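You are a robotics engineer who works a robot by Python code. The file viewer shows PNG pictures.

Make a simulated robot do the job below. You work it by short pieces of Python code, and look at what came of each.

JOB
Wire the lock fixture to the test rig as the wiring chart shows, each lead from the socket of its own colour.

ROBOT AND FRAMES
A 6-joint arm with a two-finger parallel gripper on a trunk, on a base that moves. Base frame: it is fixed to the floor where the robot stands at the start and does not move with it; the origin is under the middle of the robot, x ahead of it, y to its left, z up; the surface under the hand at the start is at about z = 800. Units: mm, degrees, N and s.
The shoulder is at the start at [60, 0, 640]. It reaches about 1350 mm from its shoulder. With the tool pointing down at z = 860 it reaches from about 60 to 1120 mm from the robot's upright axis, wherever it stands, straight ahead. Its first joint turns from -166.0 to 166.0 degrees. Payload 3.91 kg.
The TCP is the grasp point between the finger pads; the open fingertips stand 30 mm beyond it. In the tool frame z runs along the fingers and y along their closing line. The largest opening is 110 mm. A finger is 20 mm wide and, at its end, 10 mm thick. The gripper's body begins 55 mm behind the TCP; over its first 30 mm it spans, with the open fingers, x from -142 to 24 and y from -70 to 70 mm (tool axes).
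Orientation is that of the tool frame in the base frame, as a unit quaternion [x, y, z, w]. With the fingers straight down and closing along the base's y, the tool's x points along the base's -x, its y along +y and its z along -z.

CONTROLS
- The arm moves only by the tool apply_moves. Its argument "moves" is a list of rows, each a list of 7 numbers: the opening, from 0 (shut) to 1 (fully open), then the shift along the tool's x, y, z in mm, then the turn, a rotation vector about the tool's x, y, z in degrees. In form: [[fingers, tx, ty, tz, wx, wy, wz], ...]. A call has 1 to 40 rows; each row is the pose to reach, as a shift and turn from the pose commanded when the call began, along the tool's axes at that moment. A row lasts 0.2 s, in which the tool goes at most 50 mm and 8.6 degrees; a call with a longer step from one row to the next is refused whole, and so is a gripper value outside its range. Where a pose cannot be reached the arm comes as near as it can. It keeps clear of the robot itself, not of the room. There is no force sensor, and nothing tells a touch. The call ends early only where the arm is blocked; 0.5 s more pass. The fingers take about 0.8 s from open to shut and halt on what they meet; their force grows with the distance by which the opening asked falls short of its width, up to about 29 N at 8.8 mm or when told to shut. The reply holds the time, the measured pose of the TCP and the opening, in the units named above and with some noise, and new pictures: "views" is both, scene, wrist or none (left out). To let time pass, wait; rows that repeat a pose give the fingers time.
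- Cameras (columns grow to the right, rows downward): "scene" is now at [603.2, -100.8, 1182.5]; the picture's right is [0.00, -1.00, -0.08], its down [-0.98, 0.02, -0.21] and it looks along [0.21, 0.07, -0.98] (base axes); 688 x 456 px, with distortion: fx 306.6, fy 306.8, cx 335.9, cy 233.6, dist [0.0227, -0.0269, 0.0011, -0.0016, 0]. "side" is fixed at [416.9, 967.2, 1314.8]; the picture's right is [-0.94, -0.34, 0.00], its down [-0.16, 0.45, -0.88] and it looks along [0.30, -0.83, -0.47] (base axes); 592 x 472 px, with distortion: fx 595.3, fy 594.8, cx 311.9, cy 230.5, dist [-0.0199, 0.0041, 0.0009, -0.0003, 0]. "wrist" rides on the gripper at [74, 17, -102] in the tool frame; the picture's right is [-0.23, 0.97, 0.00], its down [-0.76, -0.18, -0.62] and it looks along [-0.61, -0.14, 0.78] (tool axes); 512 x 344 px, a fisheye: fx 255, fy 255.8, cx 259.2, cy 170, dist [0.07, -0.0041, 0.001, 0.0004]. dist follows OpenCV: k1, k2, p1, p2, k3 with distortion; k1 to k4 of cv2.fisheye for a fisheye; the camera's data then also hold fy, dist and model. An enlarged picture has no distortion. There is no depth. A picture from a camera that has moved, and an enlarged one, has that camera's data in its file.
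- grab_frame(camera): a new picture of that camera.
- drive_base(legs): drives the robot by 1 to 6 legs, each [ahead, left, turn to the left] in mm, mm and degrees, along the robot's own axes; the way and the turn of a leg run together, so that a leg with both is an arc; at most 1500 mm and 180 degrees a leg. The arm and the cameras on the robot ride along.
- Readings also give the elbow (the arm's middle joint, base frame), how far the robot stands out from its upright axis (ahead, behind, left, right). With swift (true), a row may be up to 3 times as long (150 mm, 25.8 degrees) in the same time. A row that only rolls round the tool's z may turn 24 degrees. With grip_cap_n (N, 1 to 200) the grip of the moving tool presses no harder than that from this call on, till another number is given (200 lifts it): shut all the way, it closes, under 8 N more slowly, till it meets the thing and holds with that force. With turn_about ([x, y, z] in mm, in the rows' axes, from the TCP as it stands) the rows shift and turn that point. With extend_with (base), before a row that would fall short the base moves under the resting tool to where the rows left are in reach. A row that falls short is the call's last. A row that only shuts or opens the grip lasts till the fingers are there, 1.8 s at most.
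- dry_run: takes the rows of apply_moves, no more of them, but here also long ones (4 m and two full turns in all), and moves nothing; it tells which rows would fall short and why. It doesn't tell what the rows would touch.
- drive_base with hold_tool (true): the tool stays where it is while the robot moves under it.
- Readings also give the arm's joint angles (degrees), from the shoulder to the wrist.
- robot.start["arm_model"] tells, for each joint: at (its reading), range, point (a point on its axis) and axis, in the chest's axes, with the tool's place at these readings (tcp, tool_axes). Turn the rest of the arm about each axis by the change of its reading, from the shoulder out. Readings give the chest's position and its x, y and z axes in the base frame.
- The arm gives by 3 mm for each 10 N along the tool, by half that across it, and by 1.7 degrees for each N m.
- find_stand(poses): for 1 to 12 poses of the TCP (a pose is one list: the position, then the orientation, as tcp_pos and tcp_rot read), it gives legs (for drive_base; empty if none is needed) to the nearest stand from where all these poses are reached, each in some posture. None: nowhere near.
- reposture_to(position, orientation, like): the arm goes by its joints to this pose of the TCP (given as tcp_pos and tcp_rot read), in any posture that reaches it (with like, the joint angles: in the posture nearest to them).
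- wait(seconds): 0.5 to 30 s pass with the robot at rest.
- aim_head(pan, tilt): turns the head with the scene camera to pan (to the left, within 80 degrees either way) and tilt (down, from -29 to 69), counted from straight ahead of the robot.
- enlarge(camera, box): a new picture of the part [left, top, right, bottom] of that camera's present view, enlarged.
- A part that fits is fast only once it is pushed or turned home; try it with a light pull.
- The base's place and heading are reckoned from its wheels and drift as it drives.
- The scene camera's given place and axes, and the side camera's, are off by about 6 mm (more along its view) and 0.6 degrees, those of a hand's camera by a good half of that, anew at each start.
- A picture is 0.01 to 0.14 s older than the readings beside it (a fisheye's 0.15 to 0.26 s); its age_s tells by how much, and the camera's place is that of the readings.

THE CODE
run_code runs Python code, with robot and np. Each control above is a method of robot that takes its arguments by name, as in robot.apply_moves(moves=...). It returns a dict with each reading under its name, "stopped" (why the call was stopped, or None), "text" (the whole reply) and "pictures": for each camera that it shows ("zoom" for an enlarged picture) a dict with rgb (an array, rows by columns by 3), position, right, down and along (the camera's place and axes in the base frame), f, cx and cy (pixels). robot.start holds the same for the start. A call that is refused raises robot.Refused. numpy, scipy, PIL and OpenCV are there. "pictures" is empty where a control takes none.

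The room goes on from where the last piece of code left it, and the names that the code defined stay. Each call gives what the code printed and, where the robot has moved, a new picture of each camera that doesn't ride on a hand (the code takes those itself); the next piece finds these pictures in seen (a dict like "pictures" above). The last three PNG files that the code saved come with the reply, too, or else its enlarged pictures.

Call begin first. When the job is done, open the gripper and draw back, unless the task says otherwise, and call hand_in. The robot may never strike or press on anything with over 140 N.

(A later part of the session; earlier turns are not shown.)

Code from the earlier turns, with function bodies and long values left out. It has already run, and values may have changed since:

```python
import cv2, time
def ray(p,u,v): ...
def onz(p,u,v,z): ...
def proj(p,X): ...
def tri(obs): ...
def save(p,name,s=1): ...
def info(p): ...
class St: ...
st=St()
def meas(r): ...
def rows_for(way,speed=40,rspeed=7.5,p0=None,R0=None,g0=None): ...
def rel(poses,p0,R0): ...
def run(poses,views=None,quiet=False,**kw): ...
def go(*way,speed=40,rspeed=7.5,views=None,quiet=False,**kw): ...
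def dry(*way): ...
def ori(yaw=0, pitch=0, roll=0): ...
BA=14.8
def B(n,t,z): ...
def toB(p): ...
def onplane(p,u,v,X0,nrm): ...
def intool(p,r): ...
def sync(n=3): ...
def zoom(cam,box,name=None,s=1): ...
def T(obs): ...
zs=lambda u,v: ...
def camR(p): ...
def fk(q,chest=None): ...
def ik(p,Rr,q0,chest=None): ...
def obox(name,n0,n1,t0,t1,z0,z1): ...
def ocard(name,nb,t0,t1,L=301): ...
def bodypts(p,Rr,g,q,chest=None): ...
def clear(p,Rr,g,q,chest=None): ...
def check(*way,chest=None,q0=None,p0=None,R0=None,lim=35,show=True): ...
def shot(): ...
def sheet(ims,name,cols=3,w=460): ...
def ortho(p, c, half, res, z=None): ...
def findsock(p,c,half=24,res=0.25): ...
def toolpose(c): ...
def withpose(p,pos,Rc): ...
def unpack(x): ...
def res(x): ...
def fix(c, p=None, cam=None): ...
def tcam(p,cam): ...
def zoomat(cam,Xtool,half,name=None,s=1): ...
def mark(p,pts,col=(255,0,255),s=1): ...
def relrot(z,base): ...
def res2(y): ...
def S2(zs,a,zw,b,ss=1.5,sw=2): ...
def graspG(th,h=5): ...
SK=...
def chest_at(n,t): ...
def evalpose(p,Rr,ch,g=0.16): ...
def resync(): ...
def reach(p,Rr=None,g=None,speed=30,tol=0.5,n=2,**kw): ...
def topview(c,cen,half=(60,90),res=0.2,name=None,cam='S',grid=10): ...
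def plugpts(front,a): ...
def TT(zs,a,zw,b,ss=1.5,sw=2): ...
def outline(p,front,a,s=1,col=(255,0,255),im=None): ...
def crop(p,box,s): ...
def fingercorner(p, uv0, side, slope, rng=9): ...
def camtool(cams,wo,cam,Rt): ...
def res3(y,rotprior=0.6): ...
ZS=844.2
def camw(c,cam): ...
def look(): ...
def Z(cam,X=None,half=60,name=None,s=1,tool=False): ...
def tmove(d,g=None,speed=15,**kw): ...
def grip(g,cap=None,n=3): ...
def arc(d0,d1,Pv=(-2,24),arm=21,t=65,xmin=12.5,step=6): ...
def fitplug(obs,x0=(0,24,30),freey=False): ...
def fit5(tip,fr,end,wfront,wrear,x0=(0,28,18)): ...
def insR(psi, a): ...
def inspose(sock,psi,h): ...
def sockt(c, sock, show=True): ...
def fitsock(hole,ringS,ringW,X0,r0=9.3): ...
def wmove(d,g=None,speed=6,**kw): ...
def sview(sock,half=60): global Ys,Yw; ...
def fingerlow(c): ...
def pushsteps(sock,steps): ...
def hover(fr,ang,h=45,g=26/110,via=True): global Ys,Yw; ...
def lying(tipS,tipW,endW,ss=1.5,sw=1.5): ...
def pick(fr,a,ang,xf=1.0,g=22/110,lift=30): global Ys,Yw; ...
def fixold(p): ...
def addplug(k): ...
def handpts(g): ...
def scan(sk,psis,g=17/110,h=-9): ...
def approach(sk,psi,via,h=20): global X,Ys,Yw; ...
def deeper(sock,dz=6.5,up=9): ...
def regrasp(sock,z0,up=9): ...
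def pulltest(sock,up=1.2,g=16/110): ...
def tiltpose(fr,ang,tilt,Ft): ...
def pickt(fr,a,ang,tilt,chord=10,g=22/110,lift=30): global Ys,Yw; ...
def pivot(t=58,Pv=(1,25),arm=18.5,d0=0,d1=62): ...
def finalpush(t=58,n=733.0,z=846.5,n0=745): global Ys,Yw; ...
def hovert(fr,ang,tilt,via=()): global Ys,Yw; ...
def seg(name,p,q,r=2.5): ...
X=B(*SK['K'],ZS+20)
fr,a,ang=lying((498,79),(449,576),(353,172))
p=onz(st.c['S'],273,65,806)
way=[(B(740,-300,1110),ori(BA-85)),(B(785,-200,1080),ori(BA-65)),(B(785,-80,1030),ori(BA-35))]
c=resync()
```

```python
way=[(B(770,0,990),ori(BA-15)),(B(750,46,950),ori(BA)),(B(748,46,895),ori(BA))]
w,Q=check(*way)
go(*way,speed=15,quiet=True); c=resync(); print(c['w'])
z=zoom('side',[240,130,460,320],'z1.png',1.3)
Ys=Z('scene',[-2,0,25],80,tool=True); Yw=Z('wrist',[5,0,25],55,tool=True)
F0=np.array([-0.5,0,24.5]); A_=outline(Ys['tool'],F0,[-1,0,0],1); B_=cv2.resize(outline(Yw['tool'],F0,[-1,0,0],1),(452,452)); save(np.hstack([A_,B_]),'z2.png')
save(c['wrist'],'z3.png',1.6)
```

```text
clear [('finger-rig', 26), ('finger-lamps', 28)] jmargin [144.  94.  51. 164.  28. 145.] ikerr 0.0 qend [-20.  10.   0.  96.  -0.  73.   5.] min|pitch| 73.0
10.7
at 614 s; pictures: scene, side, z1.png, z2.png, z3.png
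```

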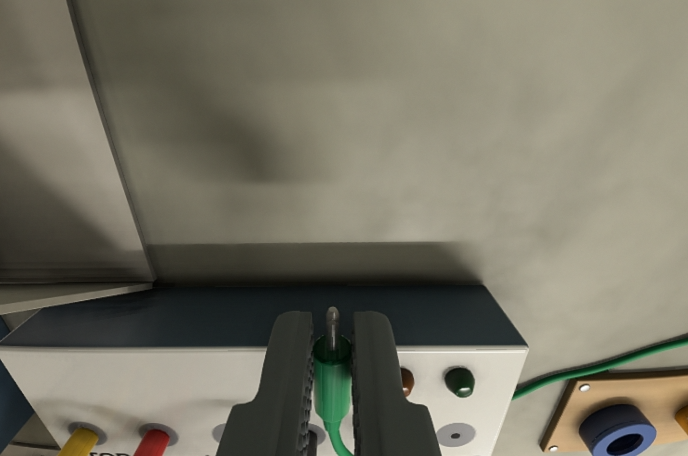

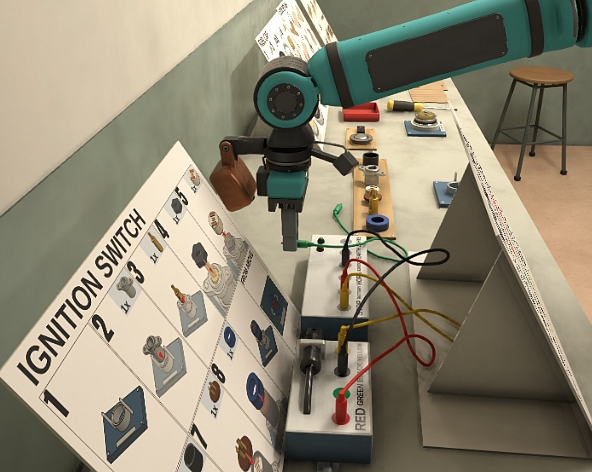

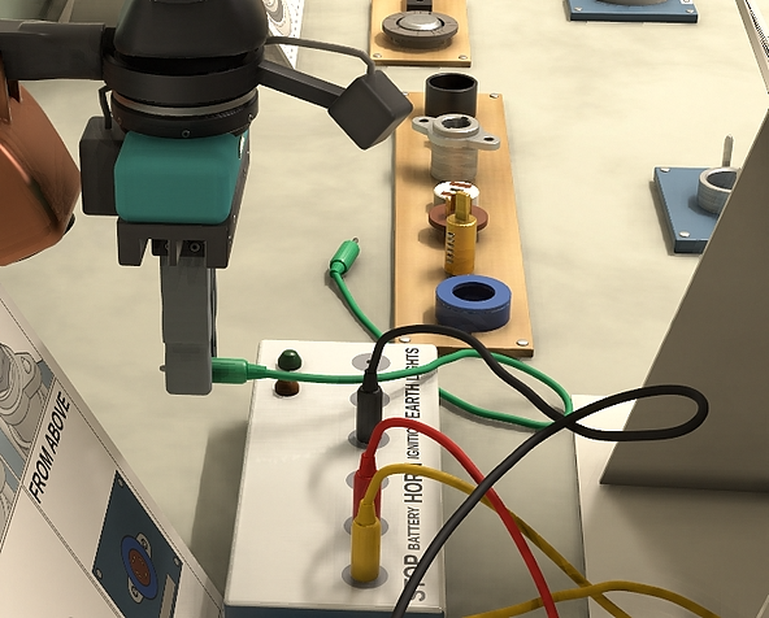

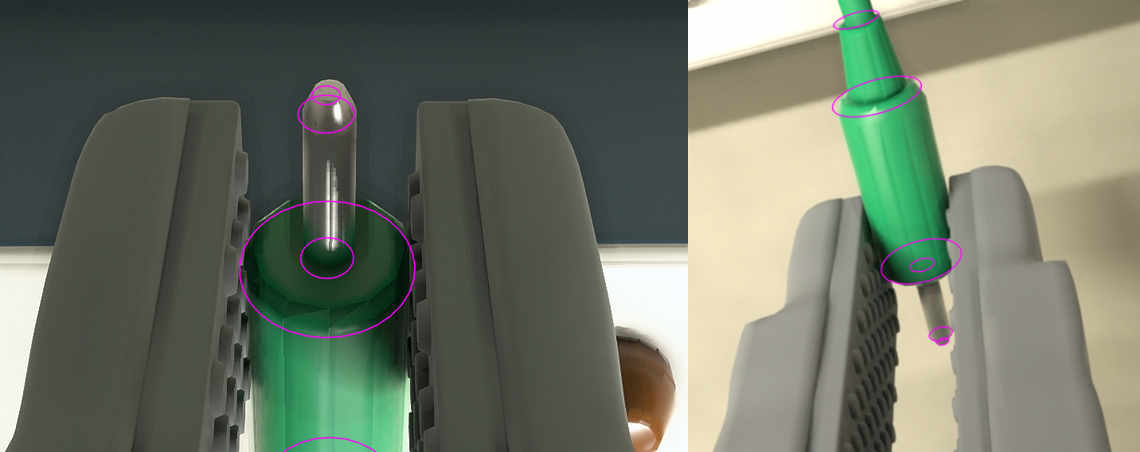

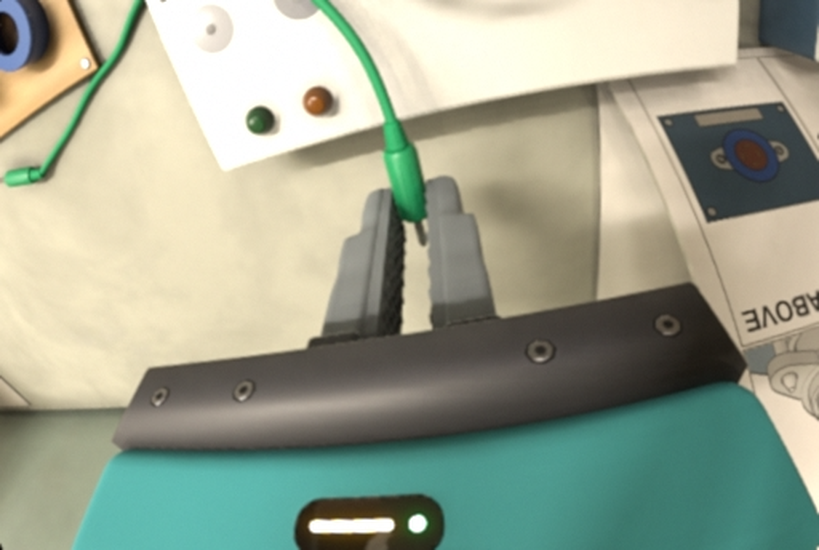

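```python
pivot(t=48,Pv=(2.2,25),arm=18.5,d0=0,d1=66)
z=zoom('side',[255,205,375,300],'z1.png',1.2)
```

```text
arc end [738.26  47.74 856.14] cmd [737.71  48.   854.74]
at 621 s; pictures: scene, side, z1.png
```

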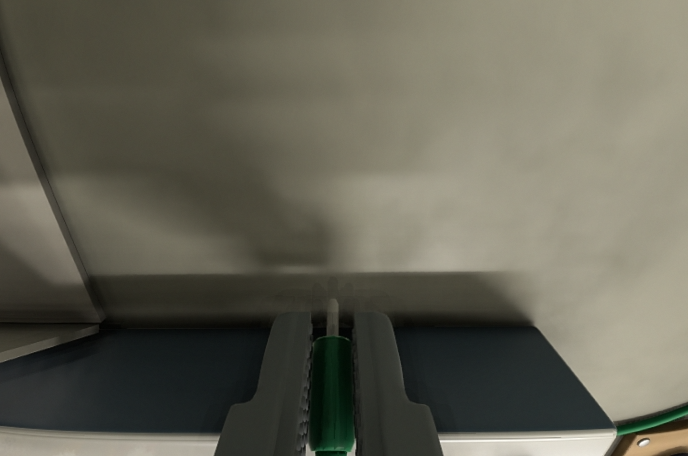

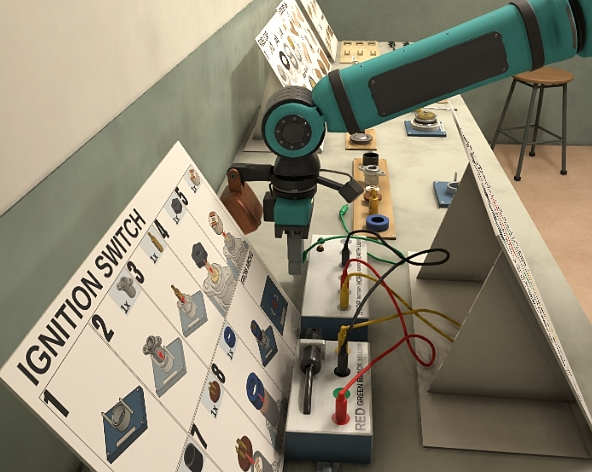

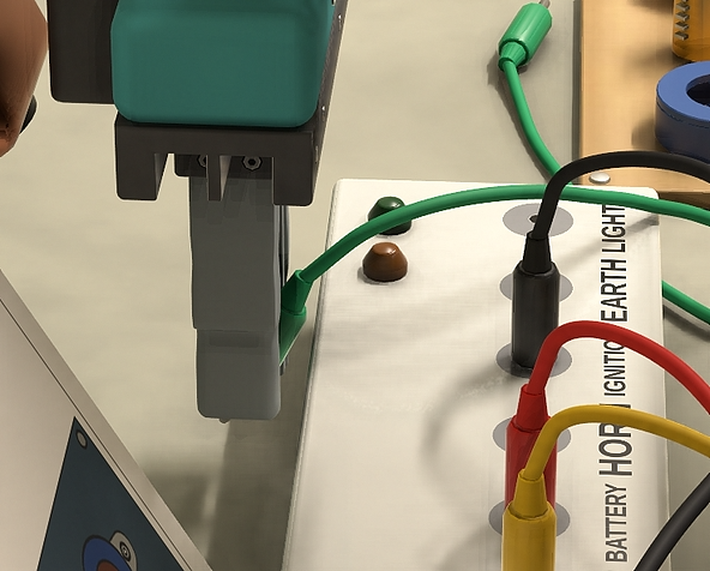

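```python
finalpush(t=48,n0=743.5)
```

```text
push end [734.66  48.75 846.98]
11.0
at 628 s; pictures: scene, side, z2.png, z3.png
```

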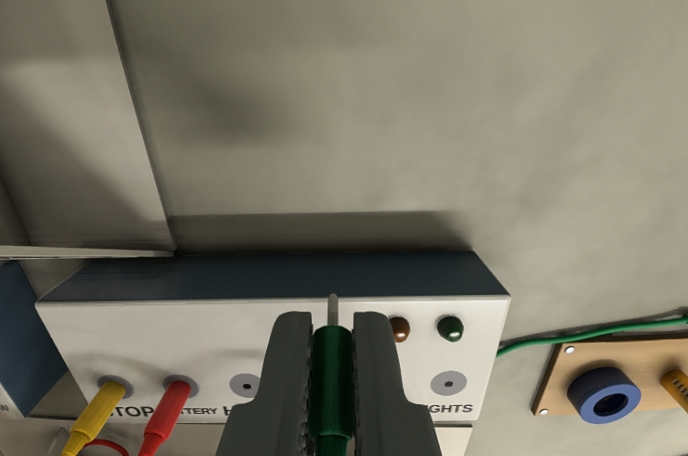

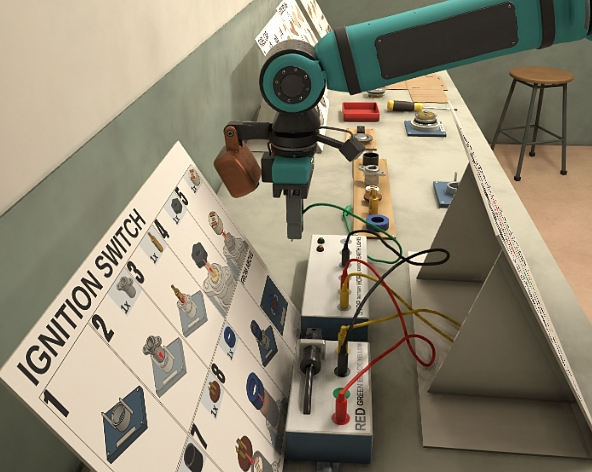

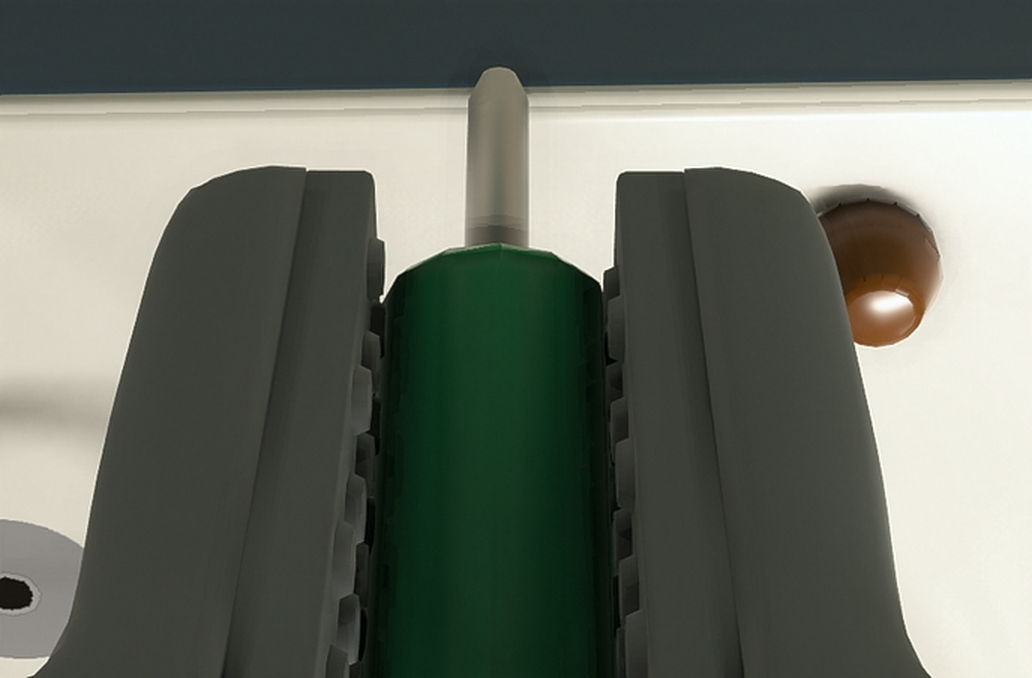

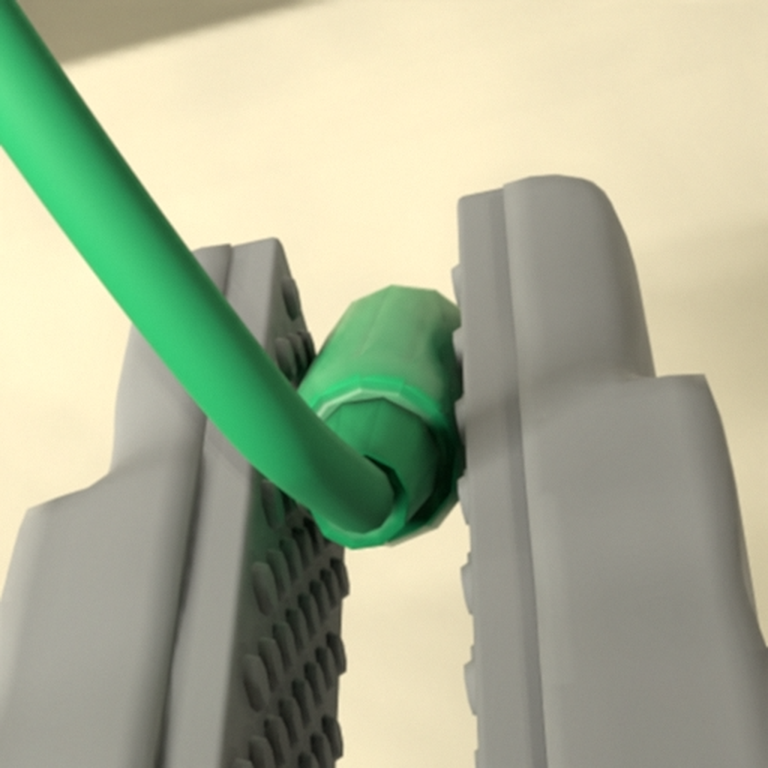

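```python
F,a=fit5((499,67),(498,244),(360,500),(398,286),None); print(F,a)
scan('EARTH',[15,0,-15,-30,-45,-60])
```

```text
front [-1.75 -0.1  29.15] theta 18.5 ay -0.006 res 0.13
[-1.75 -0.1  29.15] [-0.32 -0.01  0.95]
15 [('finger-plugIGNITION', 4), ('finger-lamps', 19)]
0 [('finger-plugIGNITION', 6), ('finger-lamps', 23)]
-15 [('finger-plugIGNITION', 6), ('finger-lamps', 22)]
-30 [('finger-plugIGNITION', 8), ('finger-lamps', 19)]
-45 [('finger-plugIGNITION', 10), ('finger-lamps', 15)]
-60 [('finger-plugIGNITION', 12), ('finger-lamps', 13), ('forearm-chart', 28)]
at 628 s; pictures: z1.png
```

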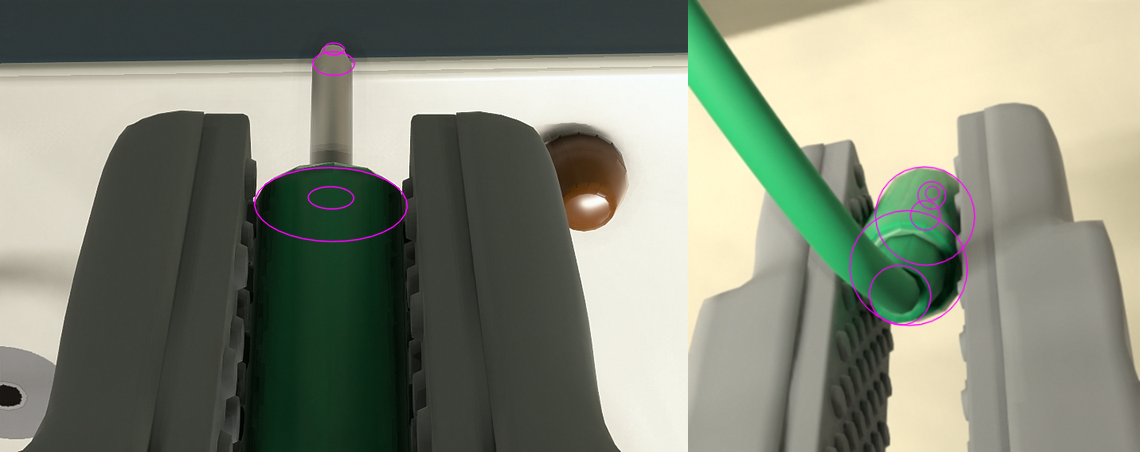

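```python
approach('EARTH',-30,[(B(735,35,960),ori(BA-10))])
z=zoom('side',[270,170,440,310],'z1.png',1.2)
```

```text
clear [('finger-plugIGNITION', 12), ('finger-lamps', 31), ('finger-rig', 31)] jmargin [144.  92.  48. 154.  21. 143.] ikerr 0.0 qend [-15.   8.   0.  99.  10.  89.  29.] min|pitch| 77.0
at [673.38  20.56 906.05] err [ 0.36  0.96 -0.34] grip 11.0
at 634 s; pictures: scene, side, z2.png, z3.png, z1.png
```

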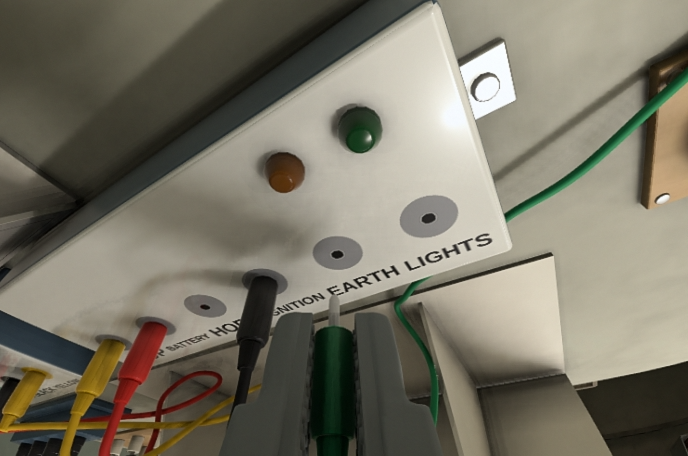

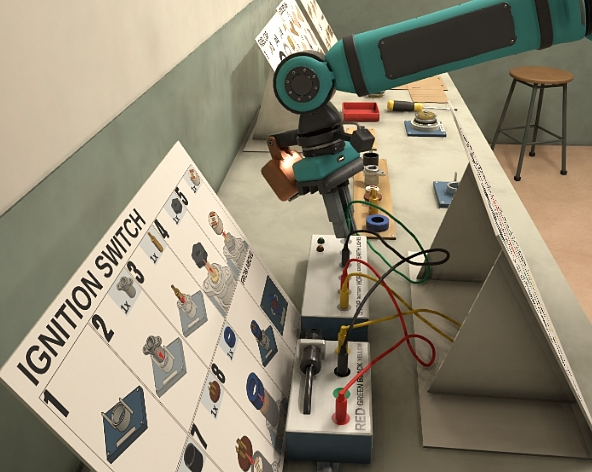

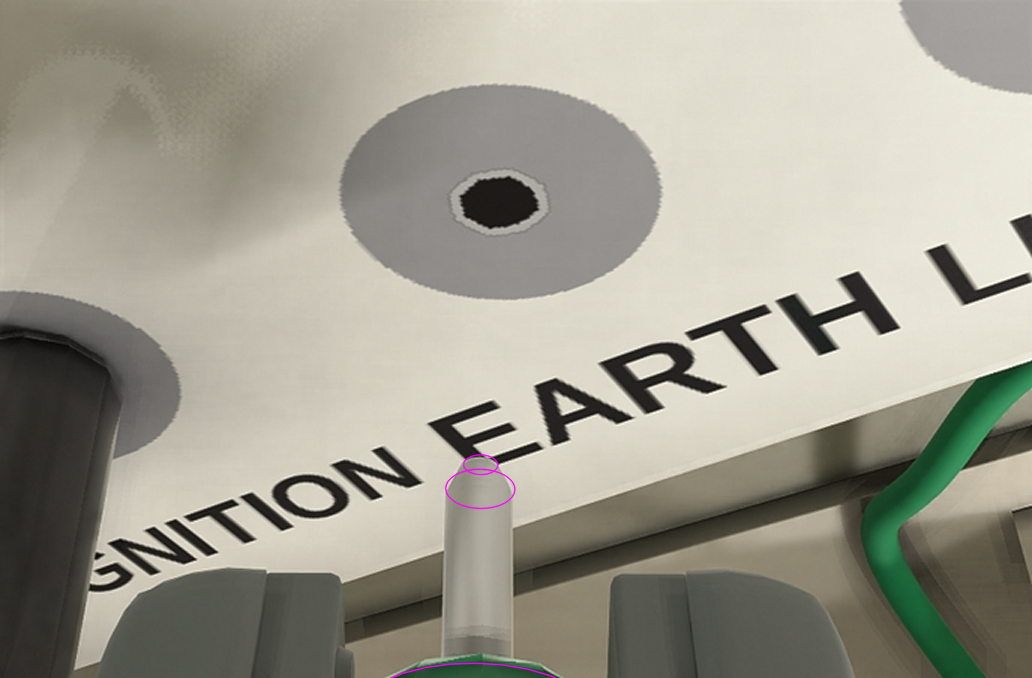

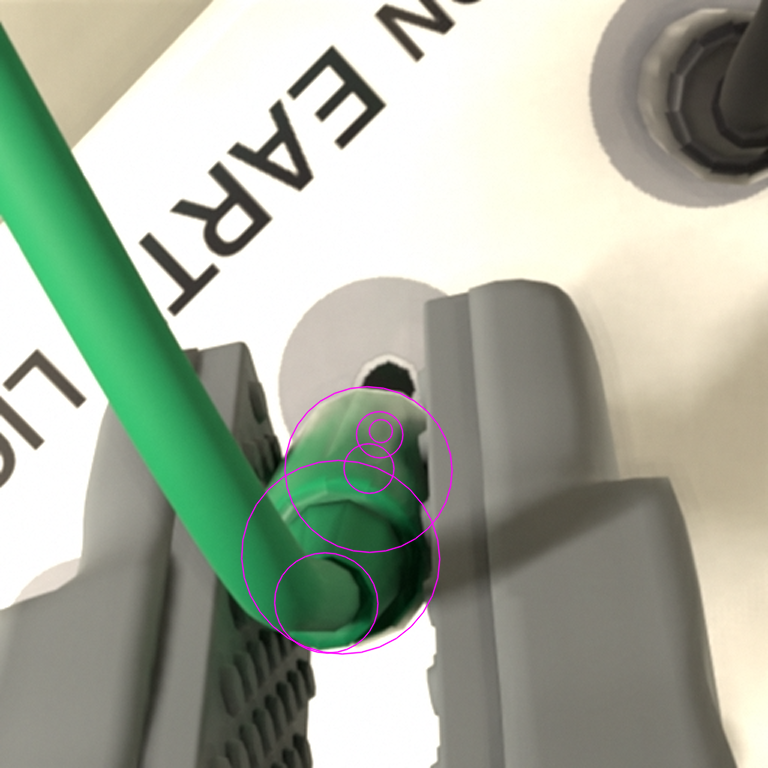

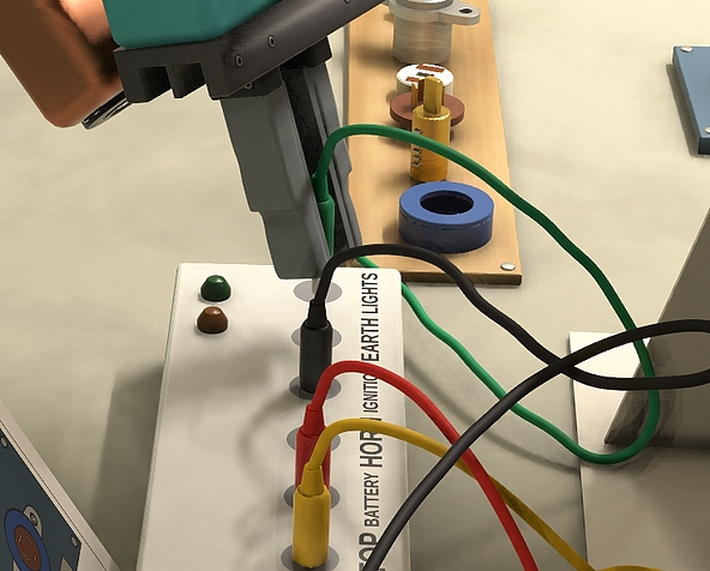

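```python
d=fitsock((499,202),[(341,192),(661,192),(500,84),(500,299)],[(388,277),(279,385),(311,308),(430,286)],X,9.45)
wmove(d+[0,0,2],speed=4); X=sview(SK['EARTH'])
```

```text
socket [666.35  23.89 845.09] r 9.44 res [-0.   0.2 -1.7  0.6  0.9 -0.7  1.4  1.5 -0.6  0.4 -2.  -1.   1. ] 
tip->socket (bench) [ -0.51  -0.6  -18.77]
tip (nominal grasp) [665.06  23.18 846.91] grip 11.0
at 636 s; pictures: scene, side, z2.png, z3.png
```

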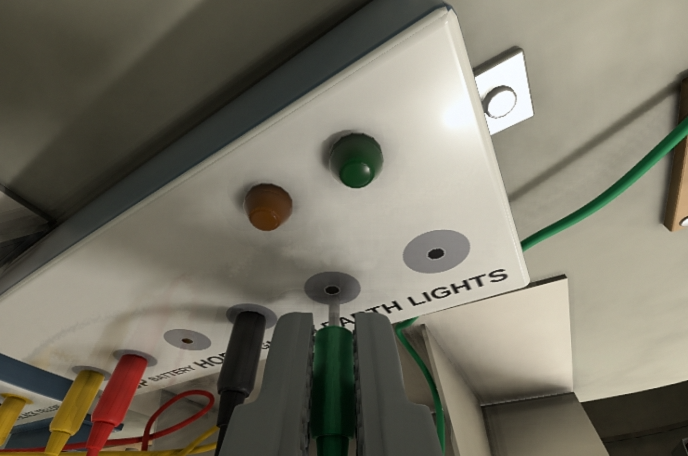

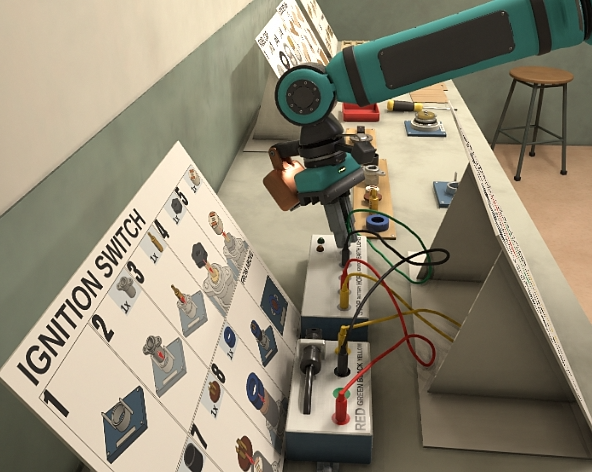

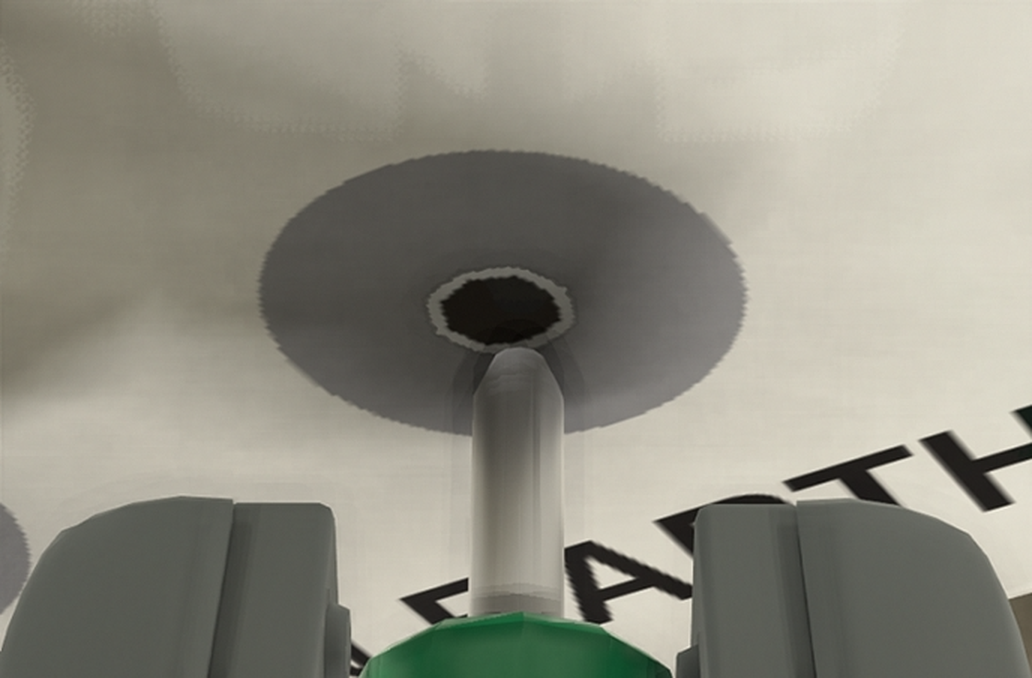

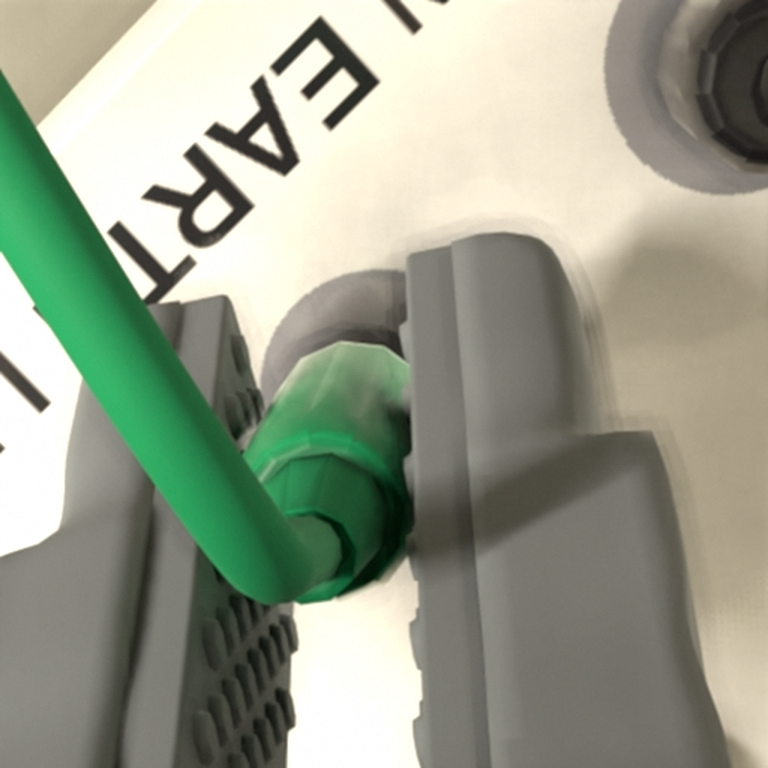

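```python
d=fitsock((501,310),[(259,294),(747,294),(502,150),(318,388),(690,388)],[(378,269),(300,301),(264,368)],X,9.45)
wmove(d*[1,1,0]+[0,0,-0.5],speed=2); X=sview(SK['EARTH']); a0=Ys['rgb']
wmove([0,0,-5.3],speed=1.5); X=sview(SK['EARTH']); print(toB(st.p-st.c['tp']))
sheet([a0,Ys['rgb']],'z2.png',2,600)
```

```text
socket [666.56  23.24 845.44] r 9.50 res [ 0.2  0.4 -1.5  0.6  1.1 -0.5  1.2  1.5 -0.2 -0.3  1.4 -0.6 -2.3] 
tip->socket (bench) [ 1.5   0.05 -1.48]
tip (nominal grasp) [666.63  23.03 845.68] grip 11.0
tip (nominal grasp) [666.08  23.31 842.01] grip 11.0
[ 1.78  0.76 -0.7 ]
at 638 s; pictures: scene, side, z3.png, z2.png
```

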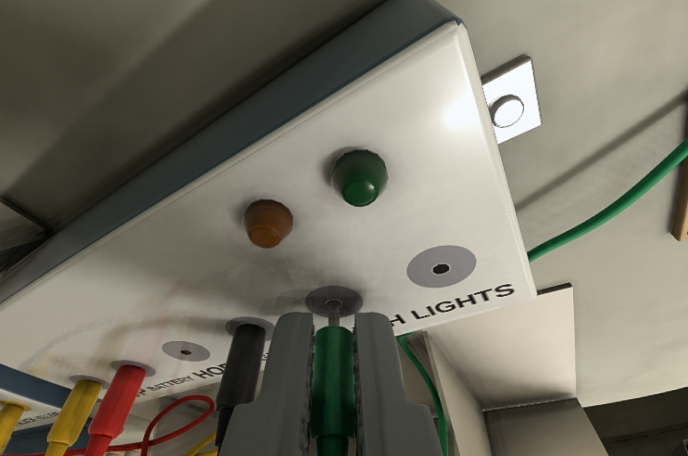

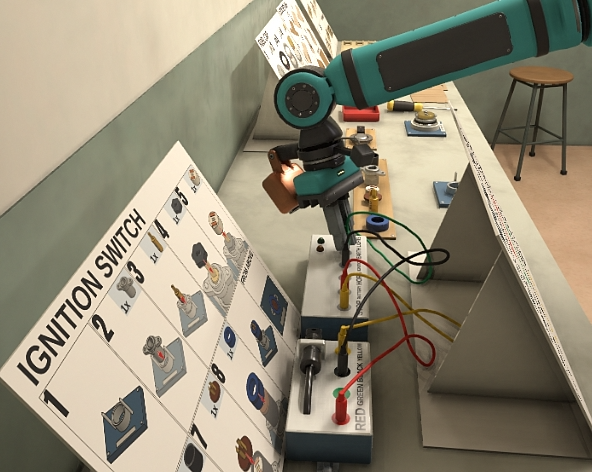

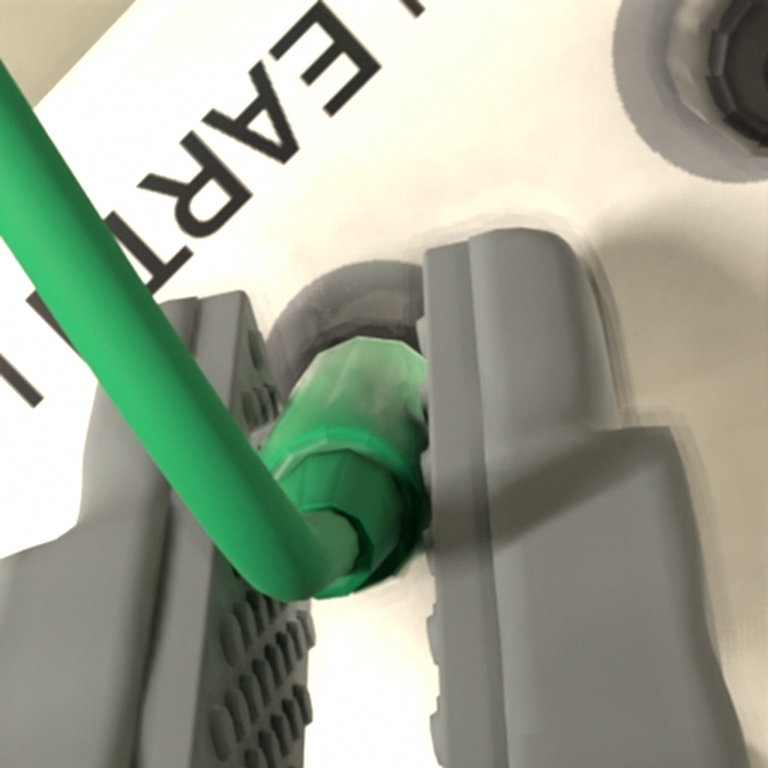

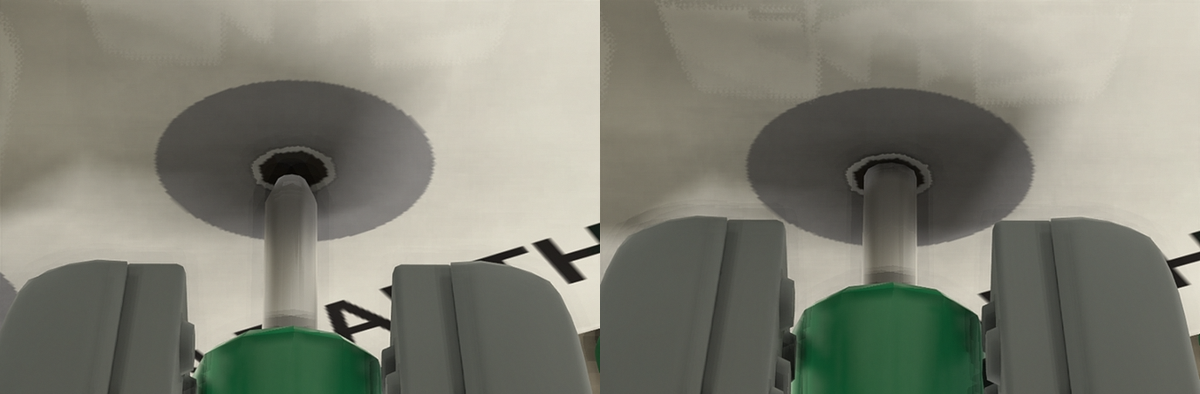

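```python
z0=deeper(SK['EARTH'],6); save(z0,'z1.png',1.2)
```

```text
cmd-true [ 1.86  1.86 -0.72] finger gap 2.1
at 640 s; pictures: scene, side, z1.png
```

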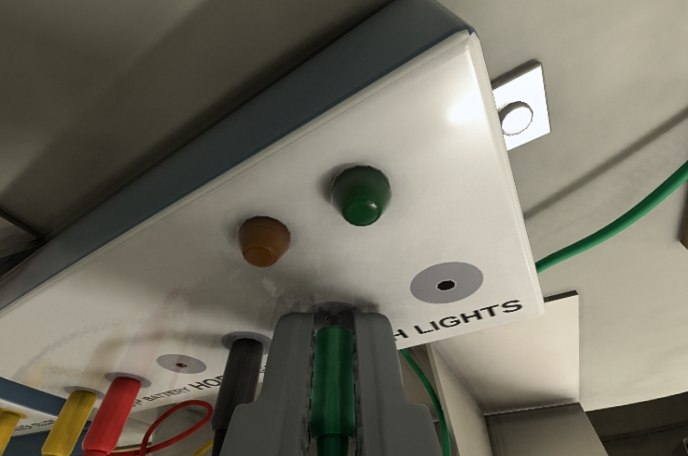

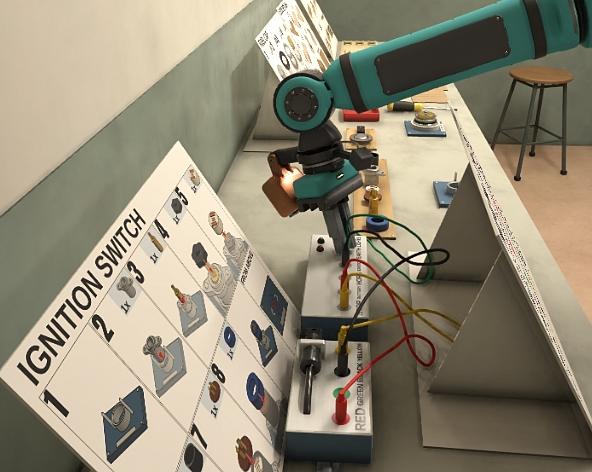

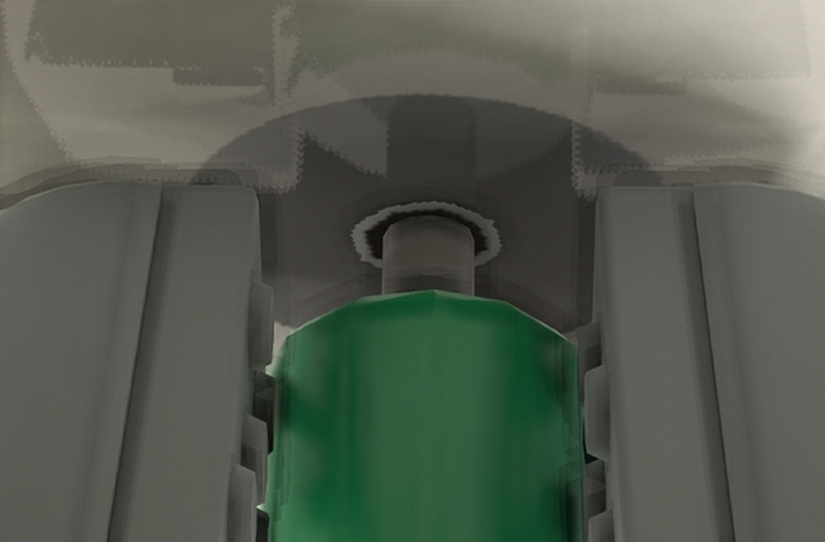

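```python
wmove([0,0,-0.8],speed=1.5); c=look(); print(toB(st.p-c['tp']),fingerlow(c)); z0=Z('scene',B(*SK['EARTH'],ZS+3),50)
wmove([0,0,0.6],speed=2)
regrasp(SK['EARTH'],z0,9.5)
```

```text
[ 1.83  1.86 -1.49] 2.1011707552995857
grip 15.6
grip 10.5
cmd-true [1.65 0.61 1.01] finger gap 9.7
at 645 s; pictures: scene, side, z2.png
```

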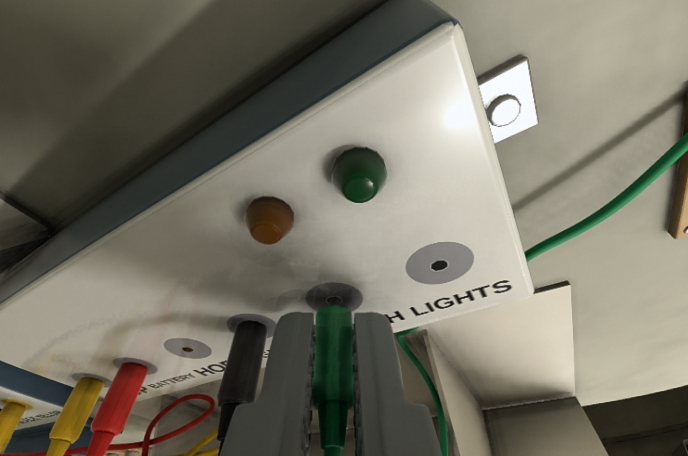

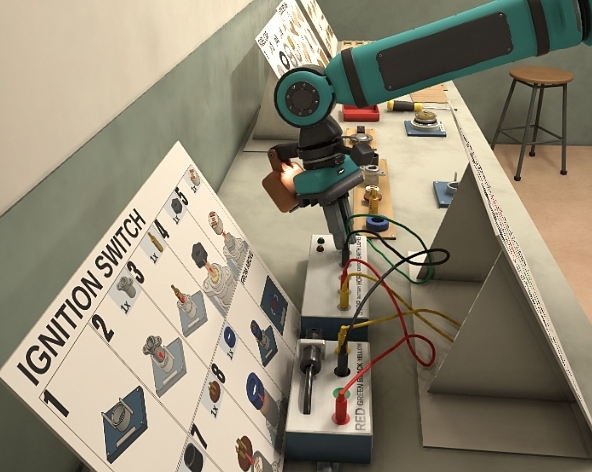

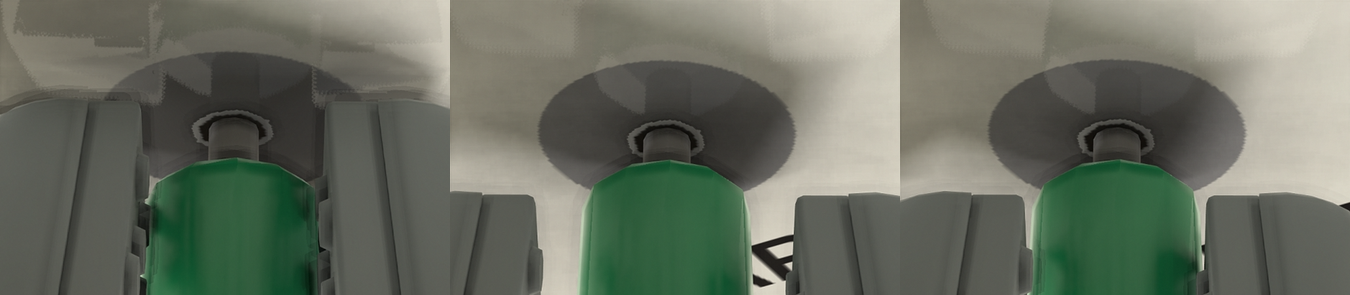

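```python
pushsteps(SK['EARTH'],[6,4,2,1.5])
```

```text
step 6 cmd-true [ 1.18  1.35 -3.53] finger gap 8.3 10.5
step 4 cmd-true [ 1.22  1.17 -3.14] finger gap 3.9 10.5
step 2 cmd-true [ 1.43  1.33 -5.12] finger gap 3.8 10.5
step 1.5 cmd-true [ 1.48  1.33 -6.58] finger gap 3.8 10.5
at 650 s; pictures: scene, side, z1.png
```

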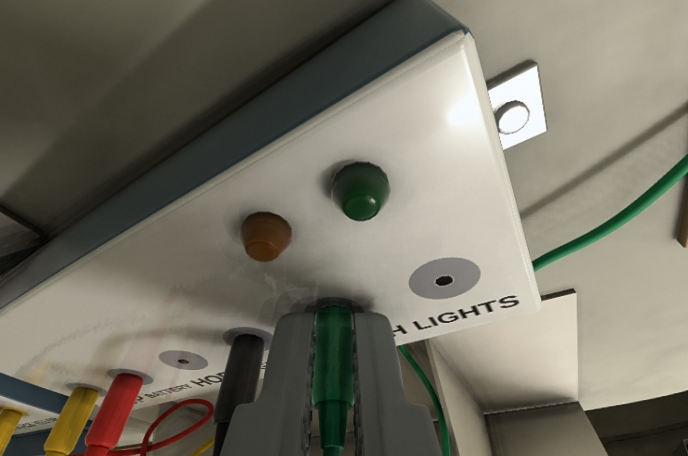

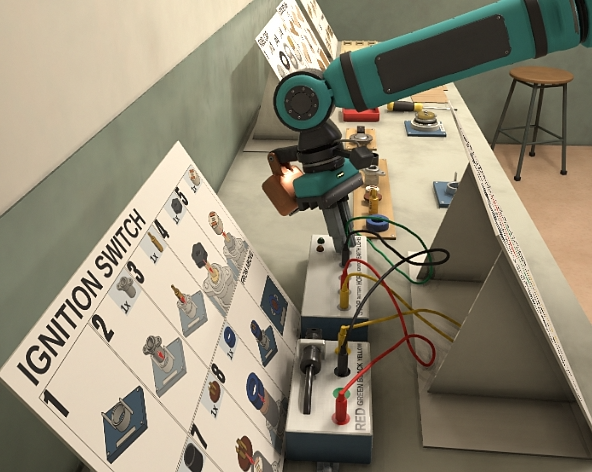

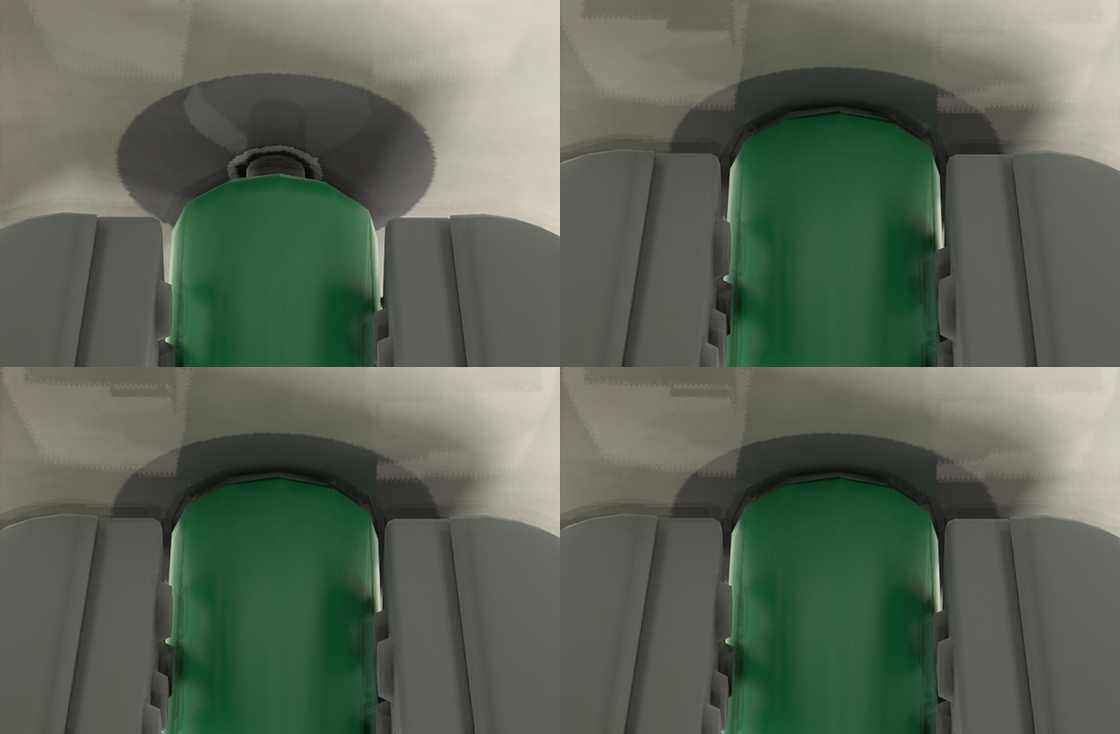

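```python
def pulltest2(sock,up=0.8,g=16/110):
    c=look(); dz=(c['tp']-st.p)[2]; z0=Z('scene',B(sock[0],sock[1],ZS+3),50); g0=fingerlow(c)
    wmove([0,0,dz+up],speed=2); c=look(); z1=Z('scene',B(sock[0],sock[1],ZS+3),50)
    print('pull: cmd-true',toB(st.p-c['tp']),'finger gap %.1f -> %.1f'%(g0,fingerlow(c)))
    wmove([0,0,-up-7],speed=2); c=look(); print('repush: cmd-true',toB(st.p-c['tp']),'finger gap %.1f'%fingerlow(c))
    wmove([0,0,5.5],speed=2)
    grip(g,n=2); c=look(); z2=Z('scene',B(sock[0],sock[1],ZS+3),50)
    sheet([z0['rgb'],z1['rgb'],z2['rgb']],'z1.png',3,450)
pulltest2(SK['EARTH'],1.0,18/110)
```

```text
pull: cmd-true [1.33 0.89 0.9 ] finger gap 3.8 -> 4.0
repush: cmd-true [ 0.94  1.04 -7.31] finger gap 4.2
grip 18.6
at 656 s; pictures: scene, side, z1.png
```

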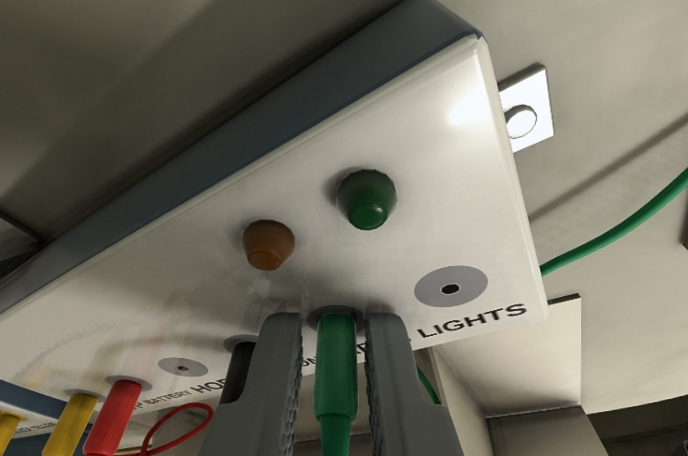

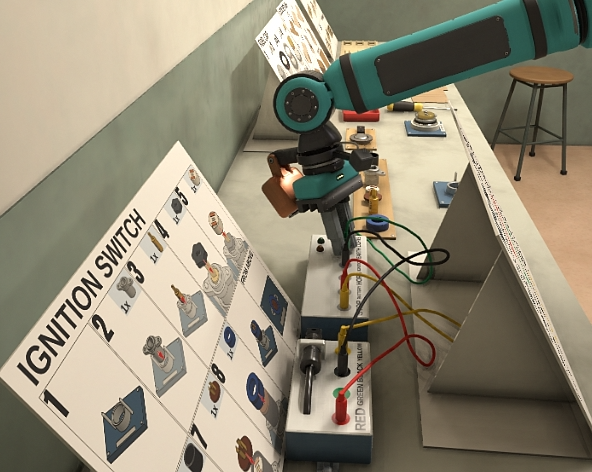

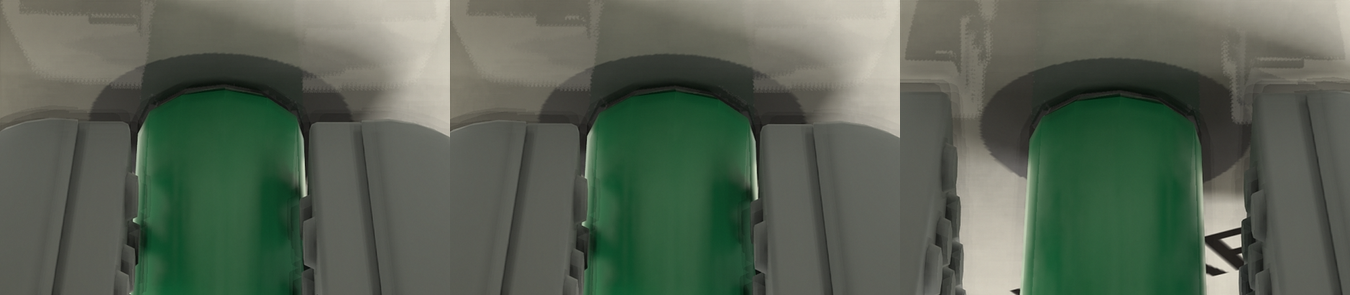

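```python
p0=st.p.copy(); R0=st.R
p1=p0+R0.apply([0,0,-25]); p2=p0+R0.apply([-8,0,-60]); p3=p2+[0,0,60]
check((p1,R0),(p2,R0),(p3,R0))
go((p1,R0),speed=5,quiet=True); go((p2,R0),(p3,R0),speed=12,quiet=True); addplug('EARTH')
way=[(B(740,-60,1010),ori(BA-50),24/110),(B(740,-170,980),ori(BA-90))]
w,Q=check(*way); go(*way,speed=25,quiet=True); c=resync()
topview(c,(720,-170,806),(110,150),0.3,'z1.png',grid=20)
z=zoom('side',[270,150,470,330],'z2.png',1.2)
```

```text
clear [('finger-plugIGNITION', 10), ('finger-rig', 15), ('finger-lamps', 18)] jmargin [149.  93.  47. 154.  17. 143.] ikerr 0.0 qend [-14.   9.   0.  88.   9.  98.  29.] min|pitch| 87.0
clear [] jmargin [151.  92.  59. 156.  19.  95.] ikerr 0.0 qend [-2. 10.  0. 88.  0. 82. 77.] min|pitch| 82.0
at 662 s; pictures: scene, side, z1.png, z2.png
```

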